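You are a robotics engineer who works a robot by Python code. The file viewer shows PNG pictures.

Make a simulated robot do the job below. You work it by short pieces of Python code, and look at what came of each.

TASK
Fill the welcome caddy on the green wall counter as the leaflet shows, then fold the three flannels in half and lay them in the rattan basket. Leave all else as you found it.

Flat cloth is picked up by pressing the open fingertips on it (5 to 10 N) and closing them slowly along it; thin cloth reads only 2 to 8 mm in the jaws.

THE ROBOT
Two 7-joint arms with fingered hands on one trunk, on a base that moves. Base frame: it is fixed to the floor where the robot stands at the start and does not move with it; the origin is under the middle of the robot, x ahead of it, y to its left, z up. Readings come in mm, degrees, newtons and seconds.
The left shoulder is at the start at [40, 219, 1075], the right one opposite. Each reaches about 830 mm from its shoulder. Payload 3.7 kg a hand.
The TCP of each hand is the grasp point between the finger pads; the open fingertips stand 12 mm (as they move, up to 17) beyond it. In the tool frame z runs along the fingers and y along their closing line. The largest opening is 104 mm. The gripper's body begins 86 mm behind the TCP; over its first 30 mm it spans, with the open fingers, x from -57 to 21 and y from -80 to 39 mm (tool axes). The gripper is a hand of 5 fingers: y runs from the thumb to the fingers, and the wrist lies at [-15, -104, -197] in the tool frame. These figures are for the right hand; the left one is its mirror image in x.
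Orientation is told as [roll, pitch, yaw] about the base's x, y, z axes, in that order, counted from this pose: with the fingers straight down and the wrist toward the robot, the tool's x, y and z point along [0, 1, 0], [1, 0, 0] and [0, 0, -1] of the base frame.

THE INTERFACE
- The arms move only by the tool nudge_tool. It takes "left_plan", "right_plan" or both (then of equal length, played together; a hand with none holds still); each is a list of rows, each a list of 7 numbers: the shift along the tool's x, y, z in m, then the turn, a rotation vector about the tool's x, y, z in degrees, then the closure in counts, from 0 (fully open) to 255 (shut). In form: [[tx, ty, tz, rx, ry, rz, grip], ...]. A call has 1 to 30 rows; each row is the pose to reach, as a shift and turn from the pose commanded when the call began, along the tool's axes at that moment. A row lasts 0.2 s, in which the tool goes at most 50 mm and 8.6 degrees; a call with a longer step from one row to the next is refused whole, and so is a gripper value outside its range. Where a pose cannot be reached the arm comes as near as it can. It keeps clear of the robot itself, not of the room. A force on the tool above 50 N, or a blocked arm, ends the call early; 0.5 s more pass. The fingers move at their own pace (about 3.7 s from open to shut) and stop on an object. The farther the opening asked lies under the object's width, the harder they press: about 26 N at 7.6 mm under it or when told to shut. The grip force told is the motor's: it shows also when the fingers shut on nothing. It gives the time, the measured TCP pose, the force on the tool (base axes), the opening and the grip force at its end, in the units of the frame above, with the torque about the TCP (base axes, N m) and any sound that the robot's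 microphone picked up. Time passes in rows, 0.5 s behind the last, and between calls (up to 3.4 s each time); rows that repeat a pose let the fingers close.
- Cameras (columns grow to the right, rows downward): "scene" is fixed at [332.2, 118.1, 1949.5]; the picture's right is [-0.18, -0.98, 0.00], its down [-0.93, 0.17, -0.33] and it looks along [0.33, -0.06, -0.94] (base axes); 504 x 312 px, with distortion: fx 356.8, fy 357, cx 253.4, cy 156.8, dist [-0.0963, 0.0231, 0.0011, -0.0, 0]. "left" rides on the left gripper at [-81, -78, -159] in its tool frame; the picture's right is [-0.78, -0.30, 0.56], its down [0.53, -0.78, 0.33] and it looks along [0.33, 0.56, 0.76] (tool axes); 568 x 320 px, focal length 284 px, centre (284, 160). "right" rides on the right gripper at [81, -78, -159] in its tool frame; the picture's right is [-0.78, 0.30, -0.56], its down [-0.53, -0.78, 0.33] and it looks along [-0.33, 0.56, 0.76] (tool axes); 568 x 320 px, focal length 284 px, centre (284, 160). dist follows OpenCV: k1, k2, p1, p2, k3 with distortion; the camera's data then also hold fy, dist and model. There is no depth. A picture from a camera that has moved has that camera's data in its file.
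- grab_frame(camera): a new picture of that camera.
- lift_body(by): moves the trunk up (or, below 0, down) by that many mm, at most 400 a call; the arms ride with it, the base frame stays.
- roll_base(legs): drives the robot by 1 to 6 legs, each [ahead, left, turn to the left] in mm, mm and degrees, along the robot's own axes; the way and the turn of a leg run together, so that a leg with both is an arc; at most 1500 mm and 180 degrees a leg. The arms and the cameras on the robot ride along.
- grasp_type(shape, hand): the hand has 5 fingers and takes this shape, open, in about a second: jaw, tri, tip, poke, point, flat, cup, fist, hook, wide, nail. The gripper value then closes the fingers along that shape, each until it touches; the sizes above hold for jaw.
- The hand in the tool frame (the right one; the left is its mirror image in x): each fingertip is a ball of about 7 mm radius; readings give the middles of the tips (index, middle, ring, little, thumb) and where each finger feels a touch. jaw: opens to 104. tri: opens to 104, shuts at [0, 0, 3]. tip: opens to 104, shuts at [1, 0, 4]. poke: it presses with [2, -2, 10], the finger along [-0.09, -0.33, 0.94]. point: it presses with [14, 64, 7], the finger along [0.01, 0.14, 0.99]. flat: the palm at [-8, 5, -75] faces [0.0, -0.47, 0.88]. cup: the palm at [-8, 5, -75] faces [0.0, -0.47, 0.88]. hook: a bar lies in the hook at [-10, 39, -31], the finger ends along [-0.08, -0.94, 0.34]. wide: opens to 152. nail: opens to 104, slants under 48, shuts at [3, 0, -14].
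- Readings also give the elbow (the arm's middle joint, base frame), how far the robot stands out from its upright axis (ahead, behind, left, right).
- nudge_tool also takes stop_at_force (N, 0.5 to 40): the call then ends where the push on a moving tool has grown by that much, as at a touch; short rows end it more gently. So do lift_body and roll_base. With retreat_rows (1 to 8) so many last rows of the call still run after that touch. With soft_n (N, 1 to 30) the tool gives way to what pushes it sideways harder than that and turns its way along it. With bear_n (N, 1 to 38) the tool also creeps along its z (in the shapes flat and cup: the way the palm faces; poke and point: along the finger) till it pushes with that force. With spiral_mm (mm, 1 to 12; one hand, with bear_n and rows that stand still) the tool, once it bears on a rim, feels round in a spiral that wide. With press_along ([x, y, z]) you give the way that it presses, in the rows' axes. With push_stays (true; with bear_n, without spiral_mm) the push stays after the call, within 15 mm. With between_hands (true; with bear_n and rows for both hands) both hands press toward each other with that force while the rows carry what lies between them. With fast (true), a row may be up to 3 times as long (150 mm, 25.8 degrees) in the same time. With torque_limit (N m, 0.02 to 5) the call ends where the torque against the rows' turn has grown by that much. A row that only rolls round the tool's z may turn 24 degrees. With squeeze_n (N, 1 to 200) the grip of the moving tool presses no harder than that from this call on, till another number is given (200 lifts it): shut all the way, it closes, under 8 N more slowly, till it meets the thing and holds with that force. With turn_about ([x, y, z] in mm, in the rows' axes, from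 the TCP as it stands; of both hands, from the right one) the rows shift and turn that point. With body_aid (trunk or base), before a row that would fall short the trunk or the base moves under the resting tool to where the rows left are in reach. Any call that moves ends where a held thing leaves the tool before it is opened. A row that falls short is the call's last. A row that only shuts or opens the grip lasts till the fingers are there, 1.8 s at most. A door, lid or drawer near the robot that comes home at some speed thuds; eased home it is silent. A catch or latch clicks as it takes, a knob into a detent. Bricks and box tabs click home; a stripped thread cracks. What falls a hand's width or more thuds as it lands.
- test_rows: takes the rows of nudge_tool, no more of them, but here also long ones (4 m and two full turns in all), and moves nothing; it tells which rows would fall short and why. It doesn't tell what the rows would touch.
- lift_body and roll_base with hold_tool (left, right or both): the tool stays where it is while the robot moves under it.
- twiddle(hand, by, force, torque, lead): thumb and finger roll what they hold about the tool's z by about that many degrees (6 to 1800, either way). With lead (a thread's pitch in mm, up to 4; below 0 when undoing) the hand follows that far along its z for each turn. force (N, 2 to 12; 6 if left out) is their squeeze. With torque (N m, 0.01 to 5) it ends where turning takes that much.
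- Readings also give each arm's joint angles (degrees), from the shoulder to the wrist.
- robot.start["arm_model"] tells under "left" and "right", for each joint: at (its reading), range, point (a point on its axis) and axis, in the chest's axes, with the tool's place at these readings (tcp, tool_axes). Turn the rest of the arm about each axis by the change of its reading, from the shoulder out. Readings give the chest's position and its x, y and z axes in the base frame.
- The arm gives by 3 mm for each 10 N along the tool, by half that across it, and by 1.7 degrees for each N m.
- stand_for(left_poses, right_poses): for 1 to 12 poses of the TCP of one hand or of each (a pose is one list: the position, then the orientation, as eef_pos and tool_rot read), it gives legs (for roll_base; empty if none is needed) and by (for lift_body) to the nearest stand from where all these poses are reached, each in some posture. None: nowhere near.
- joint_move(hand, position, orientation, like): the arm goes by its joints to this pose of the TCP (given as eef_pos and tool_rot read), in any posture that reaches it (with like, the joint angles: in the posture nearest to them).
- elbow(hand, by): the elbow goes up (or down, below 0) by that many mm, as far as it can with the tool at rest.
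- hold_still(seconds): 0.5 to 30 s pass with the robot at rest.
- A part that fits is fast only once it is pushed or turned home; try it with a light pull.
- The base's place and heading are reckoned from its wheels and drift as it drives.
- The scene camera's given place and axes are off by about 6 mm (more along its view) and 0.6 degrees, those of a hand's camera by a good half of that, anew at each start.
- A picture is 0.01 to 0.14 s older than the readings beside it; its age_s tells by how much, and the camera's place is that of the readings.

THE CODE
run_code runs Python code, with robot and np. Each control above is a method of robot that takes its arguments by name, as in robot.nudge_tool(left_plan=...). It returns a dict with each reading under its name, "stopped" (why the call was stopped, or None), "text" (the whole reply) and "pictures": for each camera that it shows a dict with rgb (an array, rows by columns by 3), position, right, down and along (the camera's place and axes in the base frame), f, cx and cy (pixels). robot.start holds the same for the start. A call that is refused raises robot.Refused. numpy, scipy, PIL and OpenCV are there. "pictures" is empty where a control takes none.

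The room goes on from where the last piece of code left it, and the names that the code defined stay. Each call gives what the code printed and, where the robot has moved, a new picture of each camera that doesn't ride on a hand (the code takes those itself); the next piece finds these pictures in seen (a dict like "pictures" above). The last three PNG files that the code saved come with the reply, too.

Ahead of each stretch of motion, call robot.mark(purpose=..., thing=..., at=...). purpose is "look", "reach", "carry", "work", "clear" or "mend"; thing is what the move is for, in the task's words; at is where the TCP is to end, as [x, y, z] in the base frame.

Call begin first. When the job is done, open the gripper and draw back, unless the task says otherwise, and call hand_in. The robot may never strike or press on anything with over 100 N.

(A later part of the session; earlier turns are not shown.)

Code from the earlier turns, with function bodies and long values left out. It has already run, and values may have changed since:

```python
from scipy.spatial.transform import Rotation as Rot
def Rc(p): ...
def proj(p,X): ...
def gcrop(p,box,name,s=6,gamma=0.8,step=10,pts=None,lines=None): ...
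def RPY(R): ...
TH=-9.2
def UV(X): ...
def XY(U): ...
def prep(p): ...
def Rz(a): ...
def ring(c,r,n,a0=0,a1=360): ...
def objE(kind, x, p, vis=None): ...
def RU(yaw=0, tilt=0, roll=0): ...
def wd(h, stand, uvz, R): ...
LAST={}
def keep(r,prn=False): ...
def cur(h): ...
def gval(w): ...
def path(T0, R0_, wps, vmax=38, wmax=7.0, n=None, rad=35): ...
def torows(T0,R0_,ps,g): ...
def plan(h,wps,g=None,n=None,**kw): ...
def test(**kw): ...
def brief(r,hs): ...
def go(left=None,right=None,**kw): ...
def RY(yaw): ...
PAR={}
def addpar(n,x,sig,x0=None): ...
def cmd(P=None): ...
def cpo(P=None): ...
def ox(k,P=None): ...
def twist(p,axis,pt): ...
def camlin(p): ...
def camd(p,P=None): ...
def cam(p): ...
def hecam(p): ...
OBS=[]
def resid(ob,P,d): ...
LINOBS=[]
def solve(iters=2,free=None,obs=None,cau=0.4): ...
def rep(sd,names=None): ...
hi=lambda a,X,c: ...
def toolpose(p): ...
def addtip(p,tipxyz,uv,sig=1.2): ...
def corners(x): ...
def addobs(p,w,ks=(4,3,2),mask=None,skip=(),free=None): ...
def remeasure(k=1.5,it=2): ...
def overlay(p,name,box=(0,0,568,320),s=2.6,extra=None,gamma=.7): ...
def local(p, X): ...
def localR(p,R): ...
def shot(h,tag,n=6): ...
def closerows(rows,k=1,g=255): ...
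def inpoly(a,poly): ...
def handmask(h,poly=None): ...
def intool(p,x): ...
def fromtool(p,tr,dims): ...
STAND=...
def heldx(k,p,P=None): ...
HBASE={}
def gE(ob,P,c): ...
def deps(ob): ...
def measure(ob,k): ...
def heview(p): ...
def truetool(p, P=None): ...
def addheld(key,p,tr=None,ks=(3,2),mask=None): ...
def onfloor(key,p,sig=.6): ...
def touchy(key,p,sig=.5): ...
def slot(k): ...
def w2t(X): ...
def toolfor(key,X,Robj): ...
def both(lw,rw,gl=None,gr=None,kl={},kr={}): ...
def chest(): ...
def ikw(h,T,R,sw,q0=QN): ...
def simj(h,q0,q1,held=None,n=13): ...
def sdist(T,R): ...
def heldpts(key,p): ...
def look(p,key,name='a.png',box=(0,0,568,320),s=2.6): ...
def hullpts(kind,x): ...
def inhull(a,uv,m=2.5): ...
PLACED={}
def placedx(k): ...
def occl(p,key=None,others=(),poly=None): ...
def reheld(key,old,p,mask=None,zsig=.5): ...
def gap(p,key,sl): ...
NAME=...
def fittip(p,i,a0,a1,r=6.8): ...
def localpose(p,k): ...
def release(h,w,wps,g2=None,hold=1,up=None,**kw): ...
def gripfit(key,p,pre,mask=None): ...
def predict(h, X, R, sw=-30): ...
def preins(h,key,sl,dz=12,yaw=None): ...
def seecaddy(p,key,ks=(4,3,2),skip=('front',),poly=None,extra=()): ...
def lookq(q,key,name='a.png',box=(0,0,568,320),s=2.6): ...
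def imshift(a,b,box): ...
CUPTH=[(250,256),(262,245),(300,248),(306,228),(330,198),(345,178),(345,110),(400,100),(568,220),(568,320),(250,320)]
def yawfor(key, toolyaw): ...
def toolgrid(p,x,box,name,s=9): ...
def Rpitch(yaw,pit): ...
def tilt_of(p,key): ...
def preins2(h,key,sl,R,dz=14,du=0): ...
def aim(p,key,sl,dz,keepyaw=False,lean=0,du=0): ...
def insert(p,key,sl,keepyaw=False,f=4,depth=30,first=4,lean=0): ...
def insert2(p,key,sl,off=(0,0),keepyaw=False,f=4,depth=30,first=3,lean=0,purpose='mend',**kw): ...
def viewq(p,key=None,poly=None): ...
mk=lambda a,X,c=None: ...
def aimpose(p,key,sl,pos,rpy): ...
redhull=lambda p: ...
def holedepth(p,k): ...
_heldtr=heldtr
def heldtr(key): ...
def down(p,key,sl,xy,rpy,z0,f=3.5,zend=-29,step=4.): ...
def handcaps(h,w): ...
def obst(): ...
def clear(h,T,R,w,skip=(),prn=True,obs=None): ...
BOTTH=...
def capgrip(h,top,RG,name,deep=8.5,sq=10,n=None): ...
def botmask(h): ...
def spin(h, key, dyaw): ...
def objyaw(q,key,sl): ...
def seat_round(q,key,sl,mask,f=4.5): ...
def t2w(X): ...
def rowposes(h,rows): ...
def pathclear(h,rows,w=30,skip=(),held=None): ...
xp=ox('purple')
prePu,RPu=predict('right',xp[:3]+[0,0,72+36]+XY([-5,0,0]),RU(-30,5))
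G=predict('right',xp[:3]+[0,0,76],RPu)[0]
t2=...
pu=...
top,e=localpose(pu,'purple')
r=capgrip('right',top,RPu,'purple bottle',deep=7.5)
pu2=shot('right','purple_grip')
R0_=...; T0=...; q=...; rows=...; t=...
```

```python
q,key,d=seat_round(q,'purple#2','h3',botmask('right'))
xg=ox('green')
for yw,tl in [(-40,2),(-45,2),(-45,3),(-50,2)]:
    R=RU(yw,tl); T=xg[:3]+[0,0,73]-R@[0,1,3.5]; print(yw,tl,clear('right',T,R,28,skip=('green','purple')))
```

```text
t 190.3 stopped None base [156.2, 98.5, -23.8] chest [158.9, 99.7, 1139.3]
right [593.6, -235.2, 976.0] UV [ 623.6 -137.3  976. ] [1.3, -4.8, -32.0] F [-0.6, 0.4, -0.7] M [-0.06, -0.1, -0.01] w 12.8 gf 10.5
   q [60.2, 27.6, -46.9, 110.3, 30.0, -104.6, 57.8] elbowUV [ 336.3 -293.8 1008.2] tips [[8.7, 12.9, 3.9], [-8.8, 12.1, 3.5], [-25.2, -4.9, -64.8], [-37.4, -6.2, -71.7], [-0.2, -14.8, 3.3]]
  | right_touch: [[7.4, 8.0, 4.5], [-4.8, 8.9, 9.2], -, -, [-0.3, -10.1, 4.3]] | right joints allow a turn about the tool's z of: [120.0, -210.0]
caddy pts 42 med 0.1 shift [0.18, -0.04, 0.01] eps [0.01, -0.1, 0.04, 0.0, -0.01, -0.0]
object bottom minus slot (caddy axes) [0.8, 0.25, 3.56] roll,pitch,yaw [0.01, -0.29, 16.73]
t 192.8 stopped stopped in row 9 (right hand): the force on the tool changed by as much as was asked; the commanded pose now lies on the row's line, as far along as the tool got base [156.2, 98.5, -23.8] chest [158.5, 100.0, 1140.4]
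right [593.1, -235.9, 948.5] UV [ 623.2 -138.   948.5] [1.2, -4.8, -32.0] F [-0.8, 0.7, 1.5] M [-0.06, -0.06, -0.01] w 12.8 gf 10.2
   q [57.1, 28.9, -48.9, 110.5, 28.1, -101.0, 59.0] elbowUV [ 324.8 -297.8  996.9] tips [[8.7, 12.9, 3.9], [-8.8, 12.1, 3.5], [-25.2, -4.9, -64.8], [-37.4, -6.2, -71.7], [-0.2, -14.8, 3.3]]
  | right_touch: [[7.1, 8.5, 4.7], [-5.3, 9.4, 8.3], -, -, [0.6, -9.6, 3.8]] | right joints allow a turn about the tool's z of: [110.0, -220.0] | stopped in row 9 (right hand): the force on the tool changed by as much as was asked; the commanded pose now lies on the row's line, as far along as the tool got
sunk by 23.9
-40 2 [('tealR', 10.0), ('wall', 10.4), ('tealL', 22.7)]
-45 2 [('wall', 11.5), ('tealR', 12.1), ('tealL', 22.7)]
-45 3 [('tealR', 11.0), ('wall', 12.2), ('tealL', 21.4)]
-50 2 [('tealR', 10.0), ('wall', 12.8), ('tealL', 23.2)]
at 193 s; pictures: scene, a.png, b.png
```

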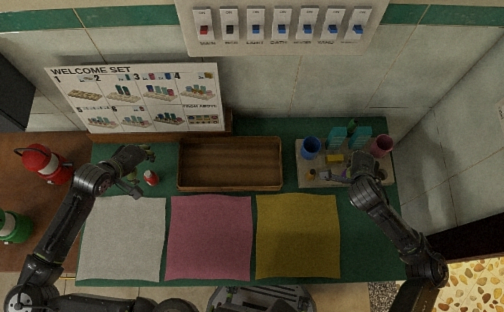

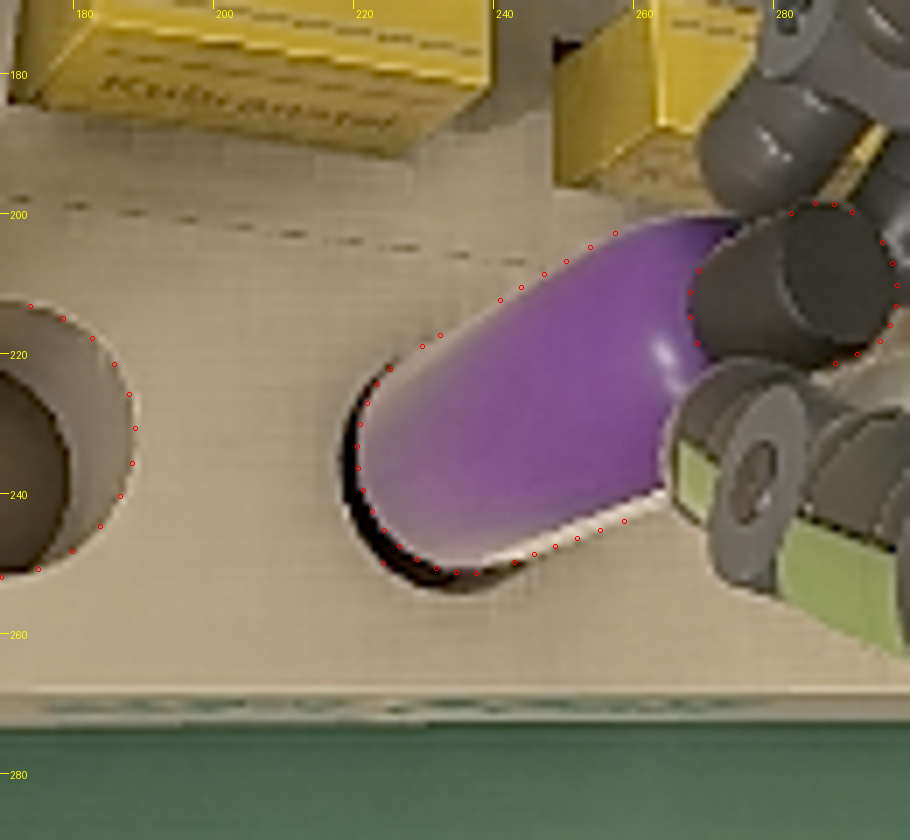

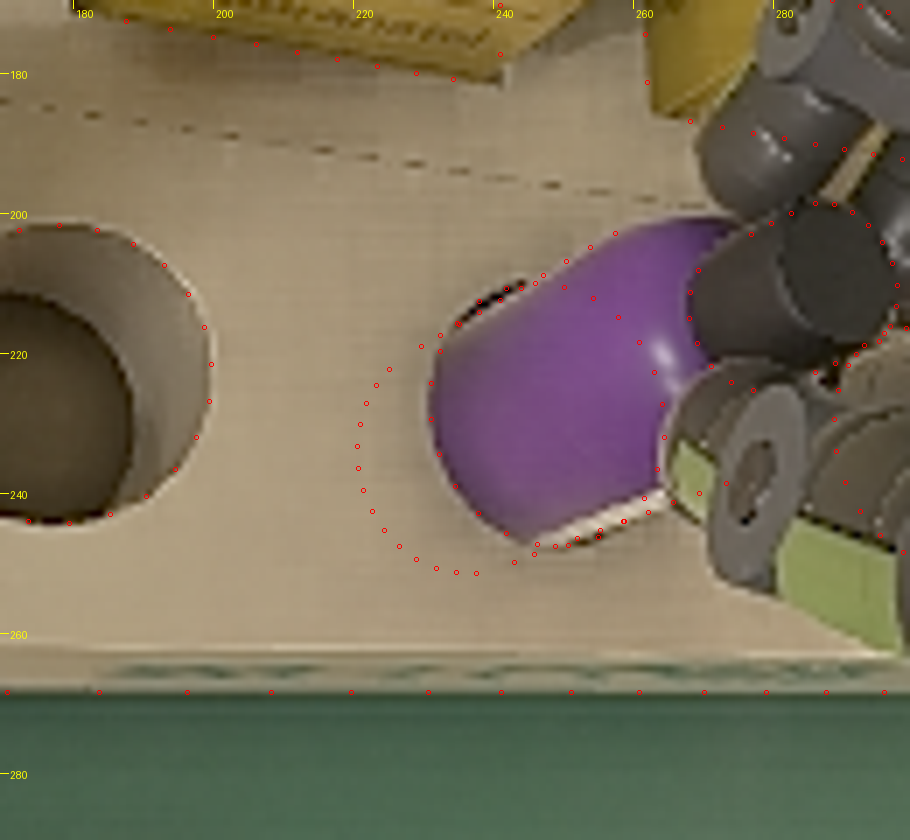

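```python
PLACED['purple']='h3'
T0,R0_=cur('right')
preG,RGr=predict('right',xg[:3]+[0,0,73+38]+XY([-2,0,0]),RU(-42,2))
rows=release('right',29,[(T0+XY([-2,0,55]),R0_),(XY([665,-150,1055]),RU(-32,4)),(preG+XY([-8,0,82]),RGr),(preG+XY([0,0,30]),RGr),(preG,RGr)],vmax=32,rad=22)
t=test(right=rows); pathclear('right',rows,skip=('purple',))
G=preG-[0,0,35]
t2=test(right=plan('right',[(XY([665,-150,1055]),RU(-32,4)),(preG+XY([-8,0,82]),RGr),(G,RGr),(G+XY([-2,0,100]),RGr),(G+XY([-14,0,165]),RGr),(XY([680,-110,1105]),RGr),(XY([624,-82,1030]),RU(-20,2)),(XY([624,-82,945]),RU(-20,2))],vmax=50))
if 'fall short' not in t['text']+t2['text']:
    robot.mark(purpose='reach',thing='green bottle (after letting go of the purple one)',at=G.tolist())
    go(right=rows)
    pg=shot('right','green_pre'); c=cam(pg); gcrop(pg,(0,0,568,320),'a.png',2.6,0.7,step=20,pts=proj(c,objE('bottle',ox('green'),c)[0]))
```

```text
every row is in reach
right fingertips at the last pose, as now bent (base frame): [[768.0, -311.0, 971.0], [753.0, -321.0, 970.0], [727.0, -318.0, 1038.0], [717.0, -324.0, 1044.0], [743.0, -295.0, 971.0]]
hand clearance [('wall', (10.5, 11)), ('tealR', (19.0, 12)), ('green', (24.3, 12)), ('white', (25.7, 0))]
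every row is in reach
right fingertips at the last pose, as now bent (base frame): [[619.0, -179.0, 941.0], [609.0, -194.0, 941.0], [584.0, -200.0, 1009.0], [577.0, -210.0, 1015.0], [590.0, -173.0, 941.0]]
t 196.4 stopped None base [156.1, 98.5, -23.8] chest [159.9, 100.2, 1140.1]
right [752.7, -306.8, 973.6] UV [ 792.1 -182.5  973.6] [1.5, -1.5, -51.1] F [-0.3, 0.4, 0.2] M [-0.05, -0.04, 0.0] w 30.1 gf 0.1
   q [78.5, 6.0, -51.5, 48.1, 23.3, -85.6, 56.2] elbowUV [ 420.9 -196.1 1090. ] tips [[9.3, 22.0, 4.3], [-9.0, 21.7, 3.8], [-25.4, -6.4, -54.4], [-36.7, -7.4, -62.0], [0.0, -23.3, 3.1]]
  | right joints allow a turn about the tool's z of: [20.0, -80.0]
at 196 s; pictures: scene, a.png
```

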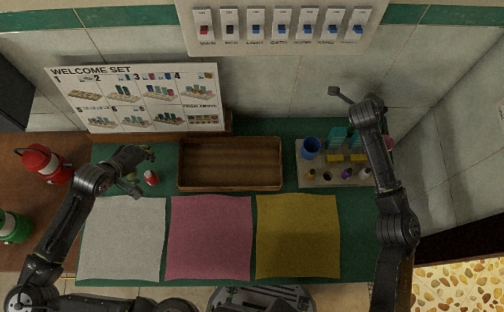

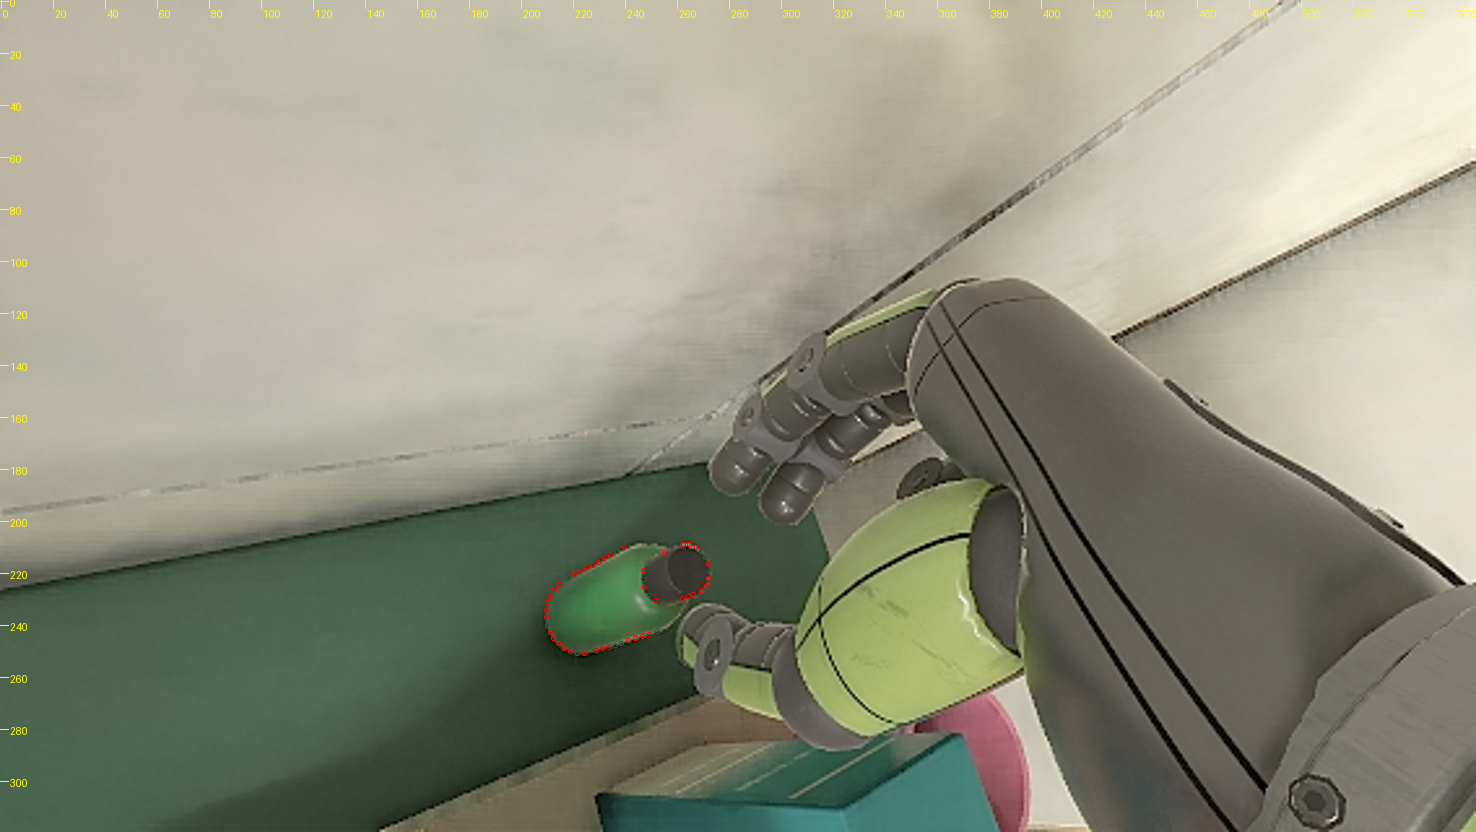

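```python
addobs(pg,'green',(2,),mask=handmask('right',BOTTH)); sd=remeasure(); top,e=localpose(pg,'green')
r=capgrip('right',top,RGr,'green bottle',deep=7.5)
pg2=shot('right','green_grip'); gripfit('green#1',pg2,pg,mask=botmask('right')); tilt_of(pg2,'green#1')
gcrop(pg2,(170,130,350,300),'b.png',6,0.7,pts=heldpts('green#1',pg2))
def seecaddy(p,key,ks=(4,3,2),skip=(),poly=None,extra=()):
    camlin(p); prep(p); q=dict(p); n='cs_'+p['tag']; addpar(n,np.zeros(3),[.8,.8,.15]); R=Rc(p)
    q['lin']=dict(p['lin']); q['lin'][n]=np.array([np.r_[R.T@[1,0,0],0,0,0],np.r_[R.T@[0,1,0],0,0,0],twist(p,[0,0,1],cpo()[:3])]).T
    cu=(Rz(-cpo()[3])@(p['position']-cpo()[:3]))[0]
    if cu>-95: skip=tuple(skip)+('front',)
    ob=dict(p=q,what='caddy',mask=occl(p,key,list(PLACED)+list(extra),poly),skip=tuple(skip)+tuple(PLACED.values())); OBS.append(ob)
    for k in ks: measure(ob,k); solve(1,cau=k/3)
    print('caddy pts',ob['ok'].sum(),'med',round(ob['med'],2),'shift',np.round(PAR[n],2).tolist(),'eps',np.round(PAR['eps_'+p['tag']],2).tolist())
    return q
if r and 8<r['right_grip_width']<17 and r['right_gripper_force']>4:
    Tp,Rp=preins('right','green#1','h2',dz=10,yaw=spin('right','green#1',30)); print(UV(Tp),RPY(Rp))
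    T0,R0_=cur('right')
    rows=plan('right',[(T0+XY([-2,2,70]),R0_),(XY([782,-150,1048]),RU(-38,2)),(XY([776,-40,1048]),RU(-22,3)),(XY([680,-42,1048]),Rp),(Tp+XY([3,6,60]),Rp),(Tp,Rp)],vmax=32,rad=22)
    t=test(right=rows); pathclear('right',rows,15,skip=('green',))
    bt=[t2w(T+R@heldtr('green#1')[0]) for T,R in rowposes('right',rows)]; print(np.round(UV(np.array(bt))).tolist())
    if 'fall short' not in t['text']:
        robot.mark(purpose='carry',thing='green bottle to its hole in the welcome caddy',at=Tp.tolist())
        go(right=rows); pg3=shot('right','green_ins')
        reheld('green#2','green#1',pg3,mask=botmask('right'),zsig=1); q=seecaddy(pg3,'green#2')
        sd=remeasure(); sd=remeasure(); rep(sd,['h_green#1','h_green#2'])
        gap(q,'green#2','h2'); lookq(q,'green#2','a.png',(0,60,400,320),3.6)
```

```text
green top [ 753.7 -307.4  943.3] UV [ 793.2 -182.9  943.3] rpy [-0.1  0.  -0.2] reading-camera offset [ 0.1 -0.3 -0.3]
t 199.3 stopped None base [156.2, 98.5, -23.8] chest [159.7, 100.2, 1140.1]
right [752.4, -306.3, 940.1] UV [ 791.7 -182.1  940.1] [1.4, -1.5, -51.6] F [0.6, 0.2, 1.2] M [-0.13, -0.02, -0.04] w 10.6 gf 6.9
   q [75.2, 6.0, -52.0, 48.2, 21.6, -83.2, 58.0] elbowUV [ 417.5 -195.  1072. ] tips [[8.5, 11.3, 3.4], [-8.6, 12.5, 3.7], [-25.3, -6.6, -61.7], [-35.9, -7.7, -67.4], [-0.7, -15.7, 2.6]]
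  | right_touch: [[6.7, 7.0, 5.8], [-4.4, 8.0, 10.0], -, -, [-0.7, -10.9, 4.3]] | right joints allow a turn about the tool's z of: [20.0, -80.0]
green#1 [-0.68, -2.13, 77.2, -0.33, 0.67, 0.0] n 46 med 0.27
green#1 lean (counter axes) [ 0.2 -0.7  9.2]
[624.5 -81.5 983.3] [  0.8  -1.3 -21.9]
every row is in reach
right fingertips at the last pose, as now bent (base frame): [[617.0, -176.0, 979.0], [612.0, -193.0, 979.0], [586.0, -201.0, 1044.0], [581.0, -210.0, 1049.0], [589.0, -174.0, 979.0]]
hand clearance [('wall', (12.9, 0)), ('tealR', (13.4, 0)), ('tealL', (29.6, 0)), ('purple', (42.3, 15))]
[[795.0, -177.0, 878.0], [794.0, -176.0, 908.0], [792.0, -171.0, 936.0], [788.0, -154.0, 959.0], [785.0, -130.0, 969.0], [784.0, -100.0, 969.0], [782.0, -70.0, 969.0], [779.0, -43.0, 969.0], [755.0, -37.0, 969.0], [725.0, -37.0, 969.0], [694.0, -38.0, 969.0], [667.0, -48.0, 968.0], [642.0, -64.0, 966.0], [630.0, -74.0, 949.0], [628.0, -76.0, 920.0], [628.0, -78.0, 905.0]]
t 202.9 stopped None base [156.2, 98.5, -23.8] chest [158.8, 99.6, 1140.9]
right [603.5, -180.1, 982.2] UV [624.5 -81.3 982.2] [0.6, -1.4, -22.0] F [-0.1, 0.5, -0.7] M [-0.08, -0.03, -0.04] w 10.2 gf 6.9
   q [70.1, 26.3, -58.3, 107.7, 41.9, -99.3, 60.3] elbowUV [ 359.2 -291.5 1052. ] tips [[9.0, 11.4, 4.8], [-9.0, 10.1, 3.1], [-25.3, -5.4, -66.2], [-36.5, -5.0, -71.5], [1.2, -16.4, 2.5]]
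  | right_touch: [[6.2, 7.6, 5.9], [-5.1, 6.6, 8.4], -, -, [0.3, -10.8, 4.7]] | right joints allow a turn about the tool's z of: [140.0, -170.0]
caddy pts 44 med 0.15 shift [-0.4, -0.47, 0.05] eps [0.28, 0.22, -0.04, -0.0, 0.02, -0.0]
h_green#1 [-0.62, -2.11, 77.07, -0.46, 0.66, 0.0] +- [0.46, 0.36, 0.93, 0.3, 0.29, 0.0]
h_green#2 [0.61, -0.87, 76.95, -1.25, 0.96, -0.0] +- [0.53, 0.47, 1.17, 0.38, 0.37, 0.0]
object bottom minus slot (caddy axes) [1.35, 0.07, 9.44] roll,pitch,yaw [-0.76, -0.64, 38.89]
at 203 s; pictures: scene, b.png, a.png
```

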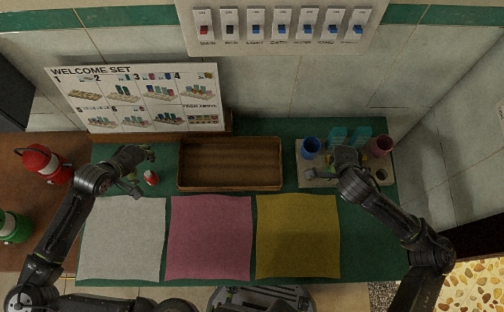

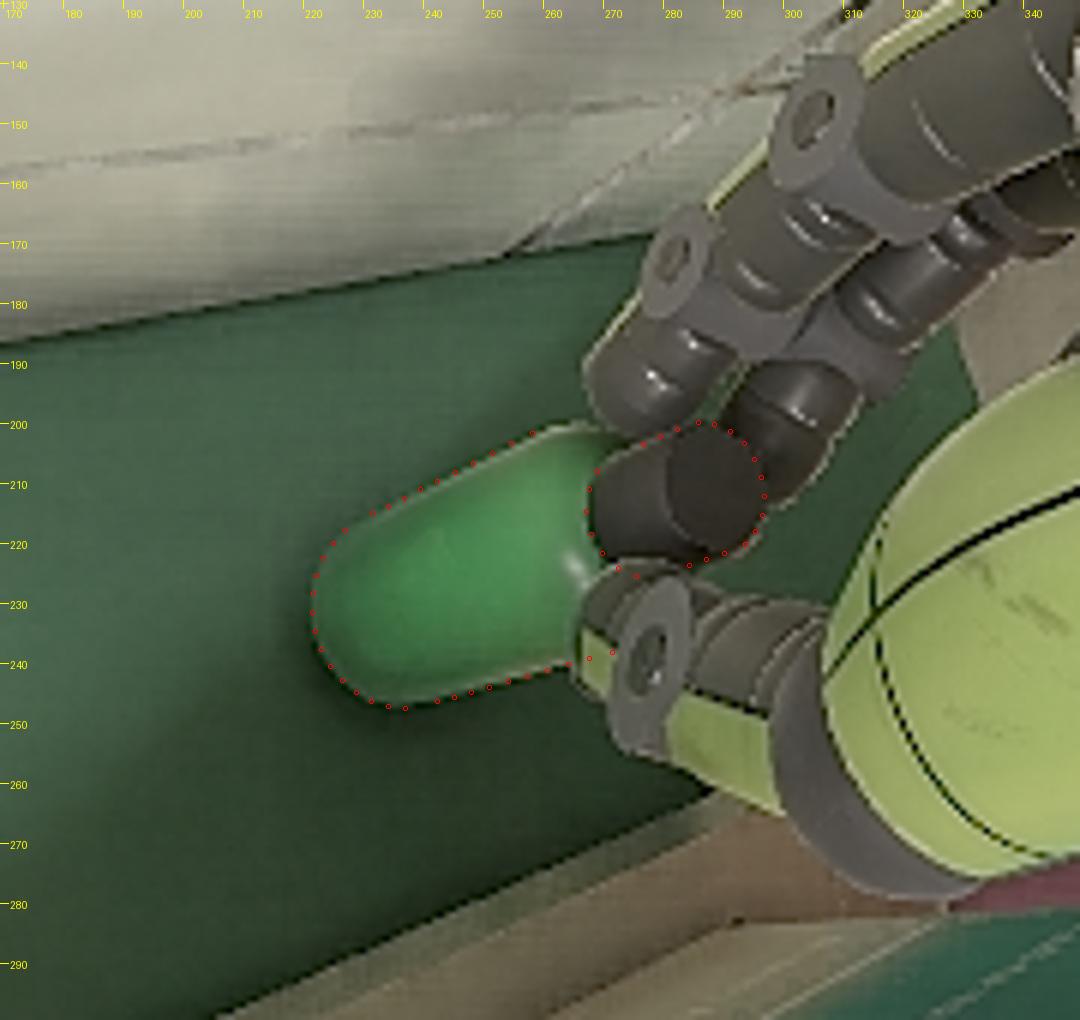

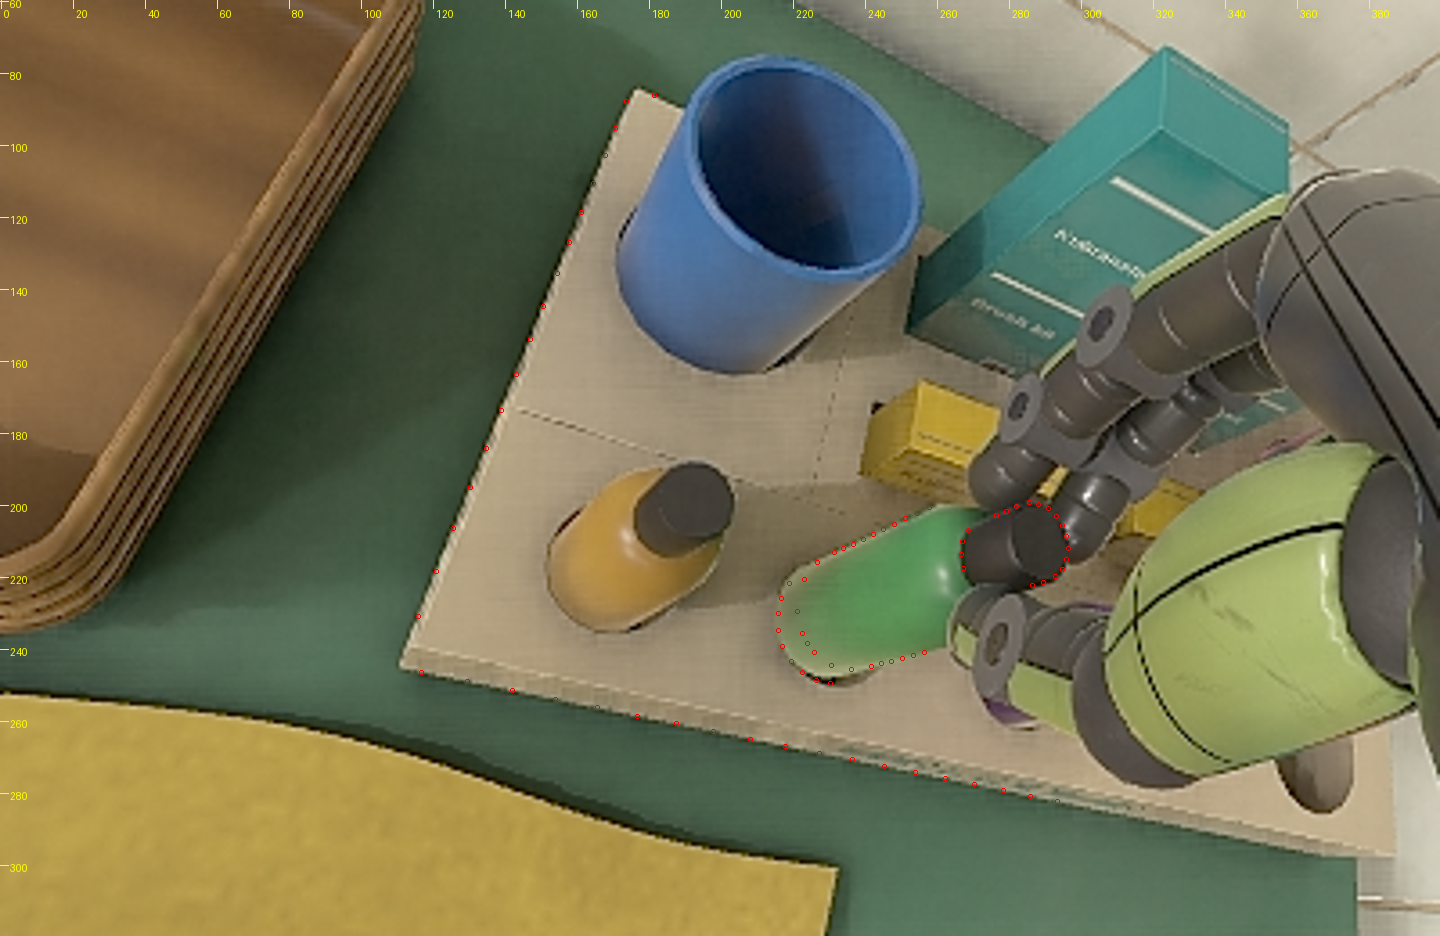

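```python
OBS.pop(); ob=OBS[-1]; assert ob['held']=='green#2'
LINOBS.pop(); LINOBS.append((lambda P:(P['h_green#2']-P['h_green#1'])/np.array([6,4,.8,4,4,1]),['h_green#2','h_green#1']))
t,Rt=_heldtr('green#1'); pv=np.array([0,0,4.]); Ra_=Rot.from_rotvec(np.radians([0,5,0])).as_matrix(); t2=pv+Ra_@(t-pv)
PAR['h_green#2'][:]=np.r_[t2,np.degrees(Rot.from_matrix(Ra_@Rt@HBASE['green#2'].T).as_rotvec())]; PAR['h_green#2'][5]=0
for k in(3,2,1.5): measure(ob,k); solve(2,free=['h_green#2'],obs=[ob],cau=k/3)
q=seecaddy(pg3,'green#2',ks=(2,1.5)); sd=remeasure(); rep(sd,['h_green#2']); gap(q,'green#2','h2'); lookq(q,'green#2','a.png',(190,175,320,275),10)
```

```text
caddy pts 37 med 0.14 shift [-0.3, -0.48, 0.05] eps [0.26, 0.19, 0.03, -0.01, 0.02, -0.01]
h_green#2 [4.55, -4.99, 77.53, 1.97, 4.4, 0.0] +- [0.48, 0.4, 1.1, 0.35, 0.34, 0.0]
object bottom minus slot (caddy axes) [-1.76, 4.84, 8.71] roll,pitch,yaw [3.9, -1.32, 38.97]
at 203 s; pictures: a.png
```

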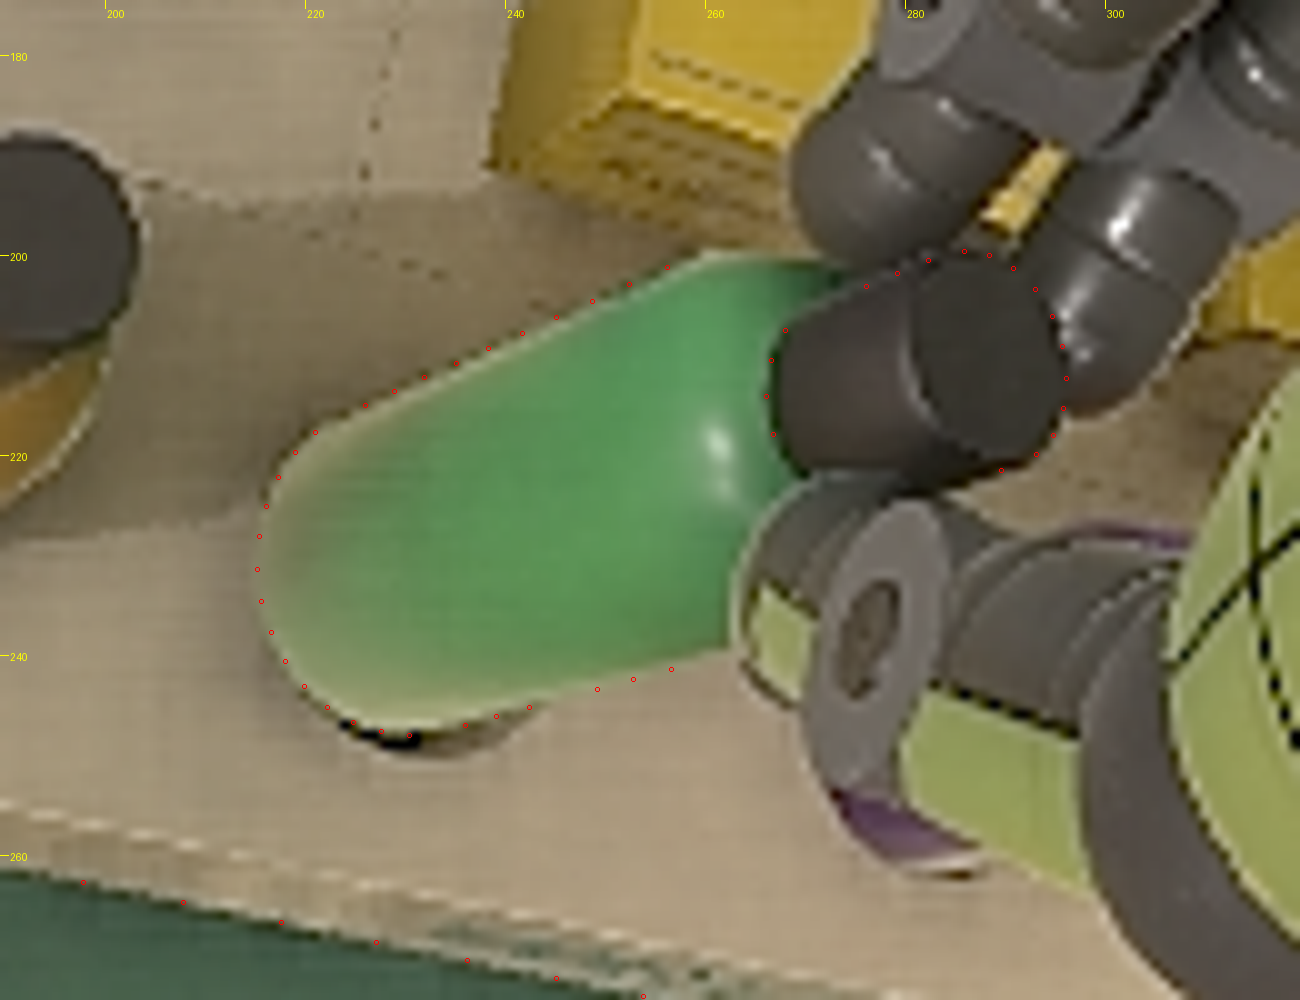

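```python
def stage1(q,key,sl,mask,dz=3.5):
    h=q['hand']; k,i=key.split('#'); yo=objyaw(q,key,sl)
    T0,R0_=cur(h); Ta,Ra_=aimpose(q,key,sl,(0,0,dz),(0,0,yo))
    robot.mark(purpose='carry',thing=NAME[k]+' into its place in the welcome caddy',at=(Ta-[0,0,28]).tolist())
    go(**{h:torows(T0,R0_,[(T0+(Ta-T0)*[.7,.7,.5],Ra_),(Ta,Ra_)],255)})
    p=shot(h,k+'_ins'+i); k2=k+'#'+str(int(i)+1)
    reheld(k2,key,p,mask=mask,zsig=.3); q2=seecaddy(p,k2,ks=(2,1.5)); remeasure(); gap(q2,k2,sl)
    X,yw=slot(sl); m=cmd(); hp=proj(cam(q2),ring(X,m['rr'] if sl=='h5' else m['rb'],40)[0])
    box=(int(hp[:,0].min()-25),int(hp[:,1].min()-25),int(hp[:,0].max()+25),int(hp[:,1].max()+15))
    gcrop(p,box,'a.png',12,0.7,pts=np.vstack([hp,heldpts(k2,p)]))
    return q2,k2
q,key=stage1(q,'green#2','h2',botmask('right'))
```

```text
t 203.8 stopped None base [156.2, 98.5, -23.8] chest [158.8, 99.7, 1140.9]
right [603.7, -179.1, 977.6] UV [624.6 -80.3 977.6] [-2.6, -3.5, -21.8] F [-0.5, 0.5, -0.3] M [-0.08, -0.07, -0.03] w 10.2 gf 7.0
   q [70.4, 25.6, -60.8, 108.7, 38.4, -100.4, 60.6] elbowUV [ 361.6 -287.9 1052.1] tips [[9.0, 11.4, 4.8], [-9.0, 10.1, 3.1], [-25.3, -5.4, -66.2], [-36.5, -5.0, -71.5], [1.2, -16.4, 2.5]]
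  | right_touch: [[6.1, 8.1, 6.2], [-5.0, 6.4, 8.2], -, -, [0.0, -11.5, 4.9]] | right joints allow a turn about the tool's z of: [140.0, -200.0]
caddy pts 37 med 0.11 shift [-0.15, 0.0, -0.0] eps [0.04, 0.06, -0.07, -0.01, 0.0, 0.0]
object bottom minus slot (caddy axes) [0.02, 1.68, 3.17] roll,pitch,yaw [0.67, -0.01, 39.0]
at 204 s; pictures: scene, a.png
```

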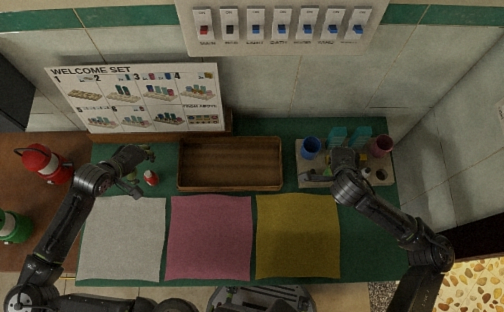

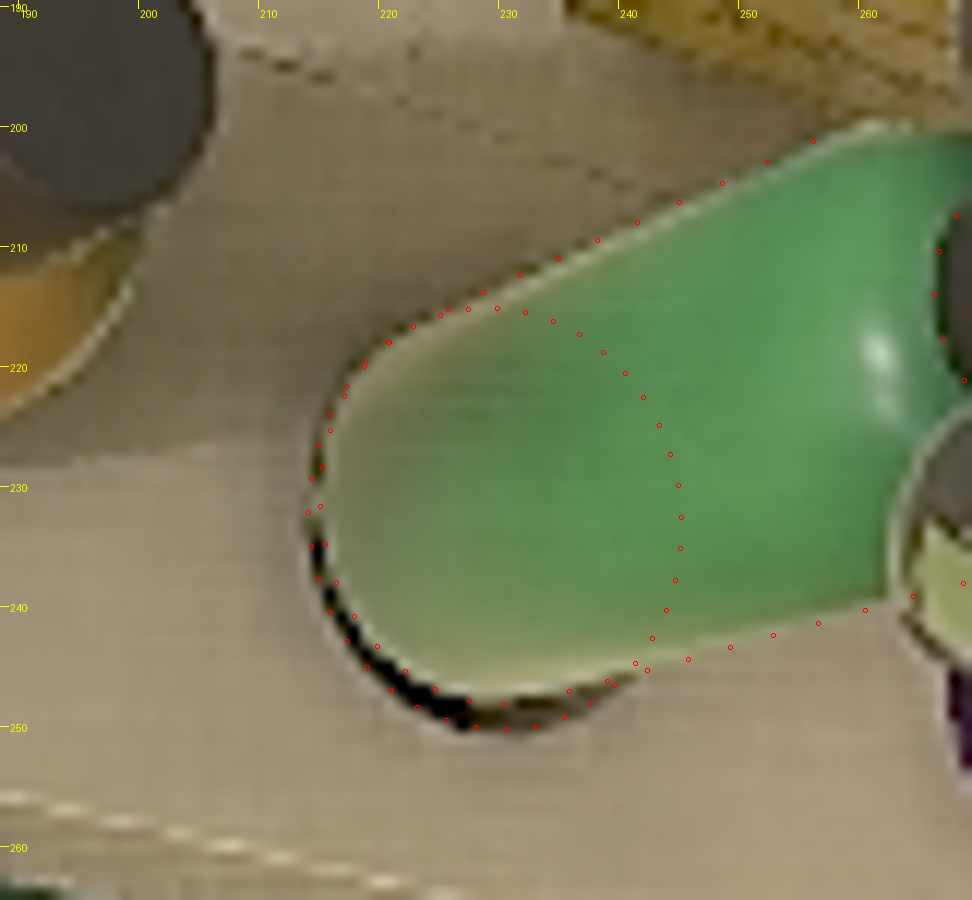

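```python
def stage2(q2,k2,sl,f=4.5):
    h=q2['hand']; Xo,Ro,X,yw=gap(q2,k2,sl); e2=Rot.from_matrix(Rz(-yw)@Ro).as_euler('xyz',degrees=True)
    if np.abs(e2[:2]).max()>.8: e2[:2]=0
    T0,R0_=cur(h); z0=(Xo-X)[2]; zs=np.r_[z0,z0-1.2,np.arange(-1.5,-30.1,-4)]
    ps_=[aimpose(q2,k2,sl,(0,0,z),e2) for z in zs]; zz=aimpose(q2,k2,sl,(0,0,0),e2)[0]
    r=go(**{h:torows(T0,R0_,ps_,255)},stop_at_force=f); d=zz[2]-r[h+'_eef_pos'][2]; print('sunk by',round(d,1))
    p=shot(h,k2.split('#')[0]+'_in'); look(p,k2,'b.png',(240,150,420,300) if h=='left' else (150,150,330,300),6); return d
d=stage2(q,key,'h2')
# reach of the left hand to the last hole
for yw,tl,rl in [(-60,0,0),(-55,6,-8),(-45,8,-8),(-35,8,-6),(-70,3,-8)]:
    R=RU(yw,tl,rl); T=w2t(slot('h5')[0]+[0,0,45]); print(yw,tl,rl,int(wd('left',(141,125,-14.5,1140),UV(T),R)),clear('left',t2w(T),R,34,skip=('red','green')))
```

```text
object bottom minus slot (caddy axes) [0.02, 1.68, 3.17] roll,pitch,yaw [0.67, -0.01, 39.0]
t 206.5 stopped stopped in row 10 (right hand): the force on the tool changed by as much as was asked; the commanded pose now lies on the row's line, as far along as the tool got base [156.2, 98.5, -23.8] chest [158.7, 99.9, 1140.9]
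right [603.9, -180.5, 949.3] UV [625.  -81.6 949.3] [-2.7, -3.5, -21.8] F [-0.5, 0.6, 0.9] M [-0.13, -0.07, -0.06] w 10.6 gf 9.0
   q [67.1, 26.5, -62.3, 108.9, 35.5, -97.6, 61.1] elbowUV [ 354.1 -290.3 1036.9] tips [[9.7, 10.8, 4.7], [-8.9, 11.3, 3.8], [-25.3, -5.4, -66.2], [-36.5, -5.0, -71.5], [-0.4, -16.4, 2.9]]
  | right_touch: [[6.8, 6.8, 5.1], [-4.8, 7.1, 8.8], -, -, [-0.6, -9.9, 3.9]] | right joints allow a turn about the tool's z of: [120.0, -210.0] | stopped in row 10 (right hand): the force on the tool changed by as much as was asked; the commanded pose now lies on the row's line, as far along as the tool got
sunk by 25.1
-60 0 0 596 [('white', 19.9), ('pink', 22.3), ('tealR', 52.6)]
-55 6 -8 562 [('white', 19.6), ('pink', 22.4), ('tealR', 49.2)]
-45 8 -8 558 [('pink', 17.4), ('white', 23.8), ('tealR', 49.3)]
-35 8 -6 566 [('pink', 12.6), ('white', 28.5), ('tealR', 50.8)]
-70 3 -8 576 [('white', 13.5), ('pink', 25.2), ('soapR', 51.4)]
at 207 s; pictures: scene, b.png
```

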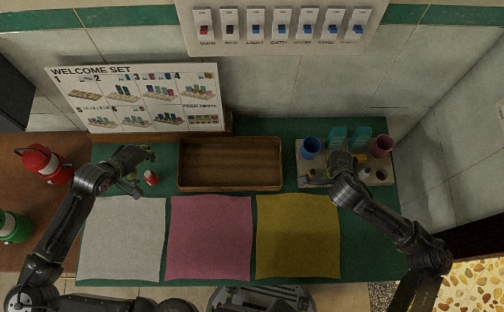

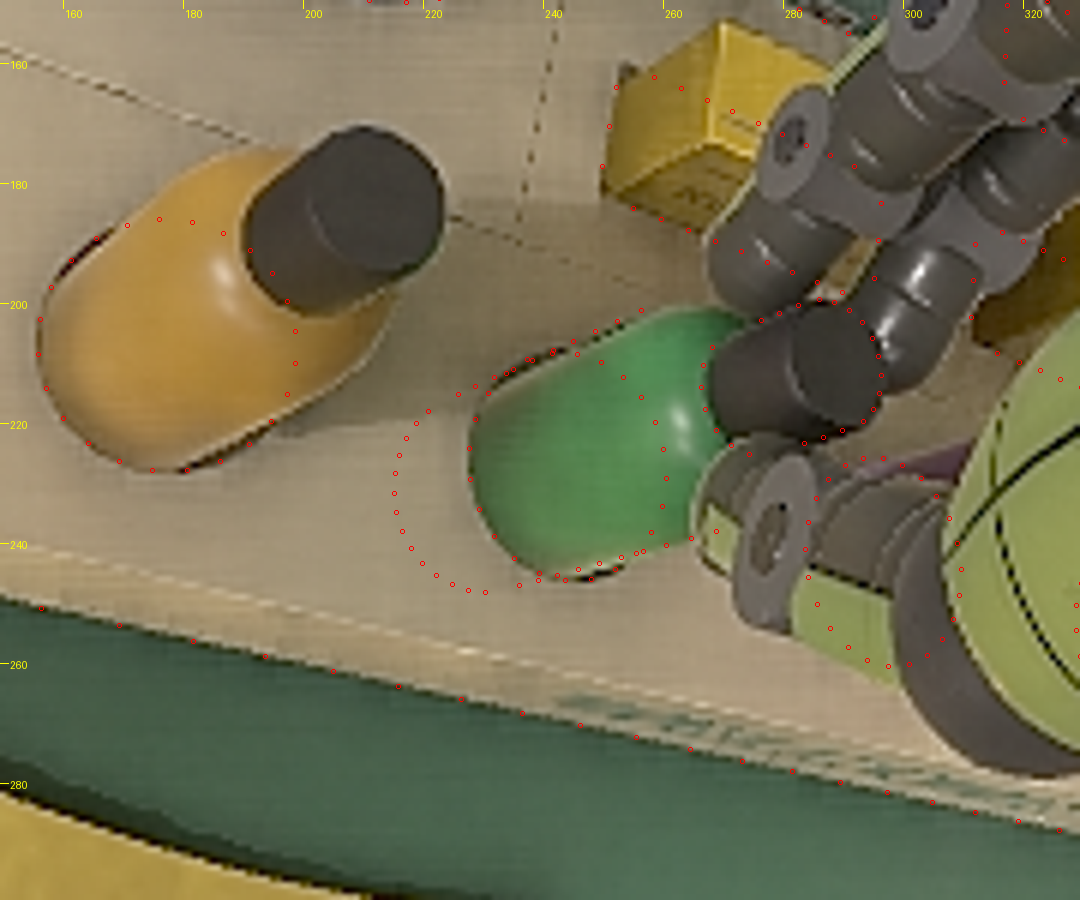

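```python
PLACED['green']='h2'
T0,R0_=cur('right'); park=XY([400,-190,1010])
rows=release('right',27,[(T0+XY([-2,0,45]),R0_),(XY([540,-120,1020]),RU(10,0)),(park,RU(35))],g2=0,up=25,vmax=40,rad=28)
t=test(right=rows)
if 'fall short' not in t['text']:
    robot.mark(purpose='clear',thing='green bottle',at=park.tolist())
    go(right=rows)
pr=shot('left','red_pre'); addobs(pr,'red',(3,2),mask=handmask('left',CUPTH)); sd=remeasure(); top,e=localpose(pr,'red'); rep(sd,['dim_red'])
for yw,pit in [(-55,0),(-52,8),(-45,8),(-40,10)]:
    R=Rpitch(TH+yw,pit); T=w2t(slot('h5')[0]+[0,0,45])
    rows=plan('left',[(XY([600,380,1020]),RU(-30)),(XY([570,-120,1010]),R),(T+[0,0,40],R),(T,R)],vmax=50)
    print(yw,pit,robot.test_rows(left_plan=rows)['text'].split('\n')[0])
c=cam(pr); gcrop(pr,(200,100,450,320),'a.png',5,0.6,pts=proj(c,objE('bottle',ox('red'),c)[0]))
```

```text
every row is in reach
right fingertips at the last pose, as now bent (base frame): [[369.0, -238.0, 1004.0], [378.0, -255.0, 1005.0], [370.0, -276.0, 1075.0], [375.0, -287.0, 1080.0], [350.0, -260.0, 1006.0]]
t 210.4 stopped None base [156.2, 98.5, -23.8] chest [157.2, 99.3, 1141.6]
right [363.4, -251.7, 1008.9] UV [ 399.  -190.4 1008.9] [-0.3, 0.0, 25.6] F [-0.3, 0.2, 0.1] M [-0.04, -0.03, -0.03] w 97.6 gf 0.0
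   q [45.4, 83.9, -27.5, 136.4, 98.8, -68.5, 2.0] elbowUV [  84.4 -414.8 1125.1] tips [[8.1, 58.2, 3.3], [-9.0, 59.1, 3.8], [-25.6, -7.7, -55.9], [-37.1, -7.4, -61.7], [-0.2, -58.5, 1.0]]
  | right joints allow a turn about the tool's z of: [20.0, -200.0]
red top [698.2 357.4 935.6] UV [632.  464.5 935.6] rpy [-0.2  0.2 -0.4] reading-camera offset [ 0.   0.  -0.3]
dim_red [18.71, 52.0, 10.19, 60.68, 74.15] +- [0.11, 0.0, 0.13, 0.58, 0.51]
-55 0 every row is in reach
-52 8 every row is in reach
-45 8 every row is in reach
-40 10 every row is in reach
at 214 s; pictures: scene, a.png
```

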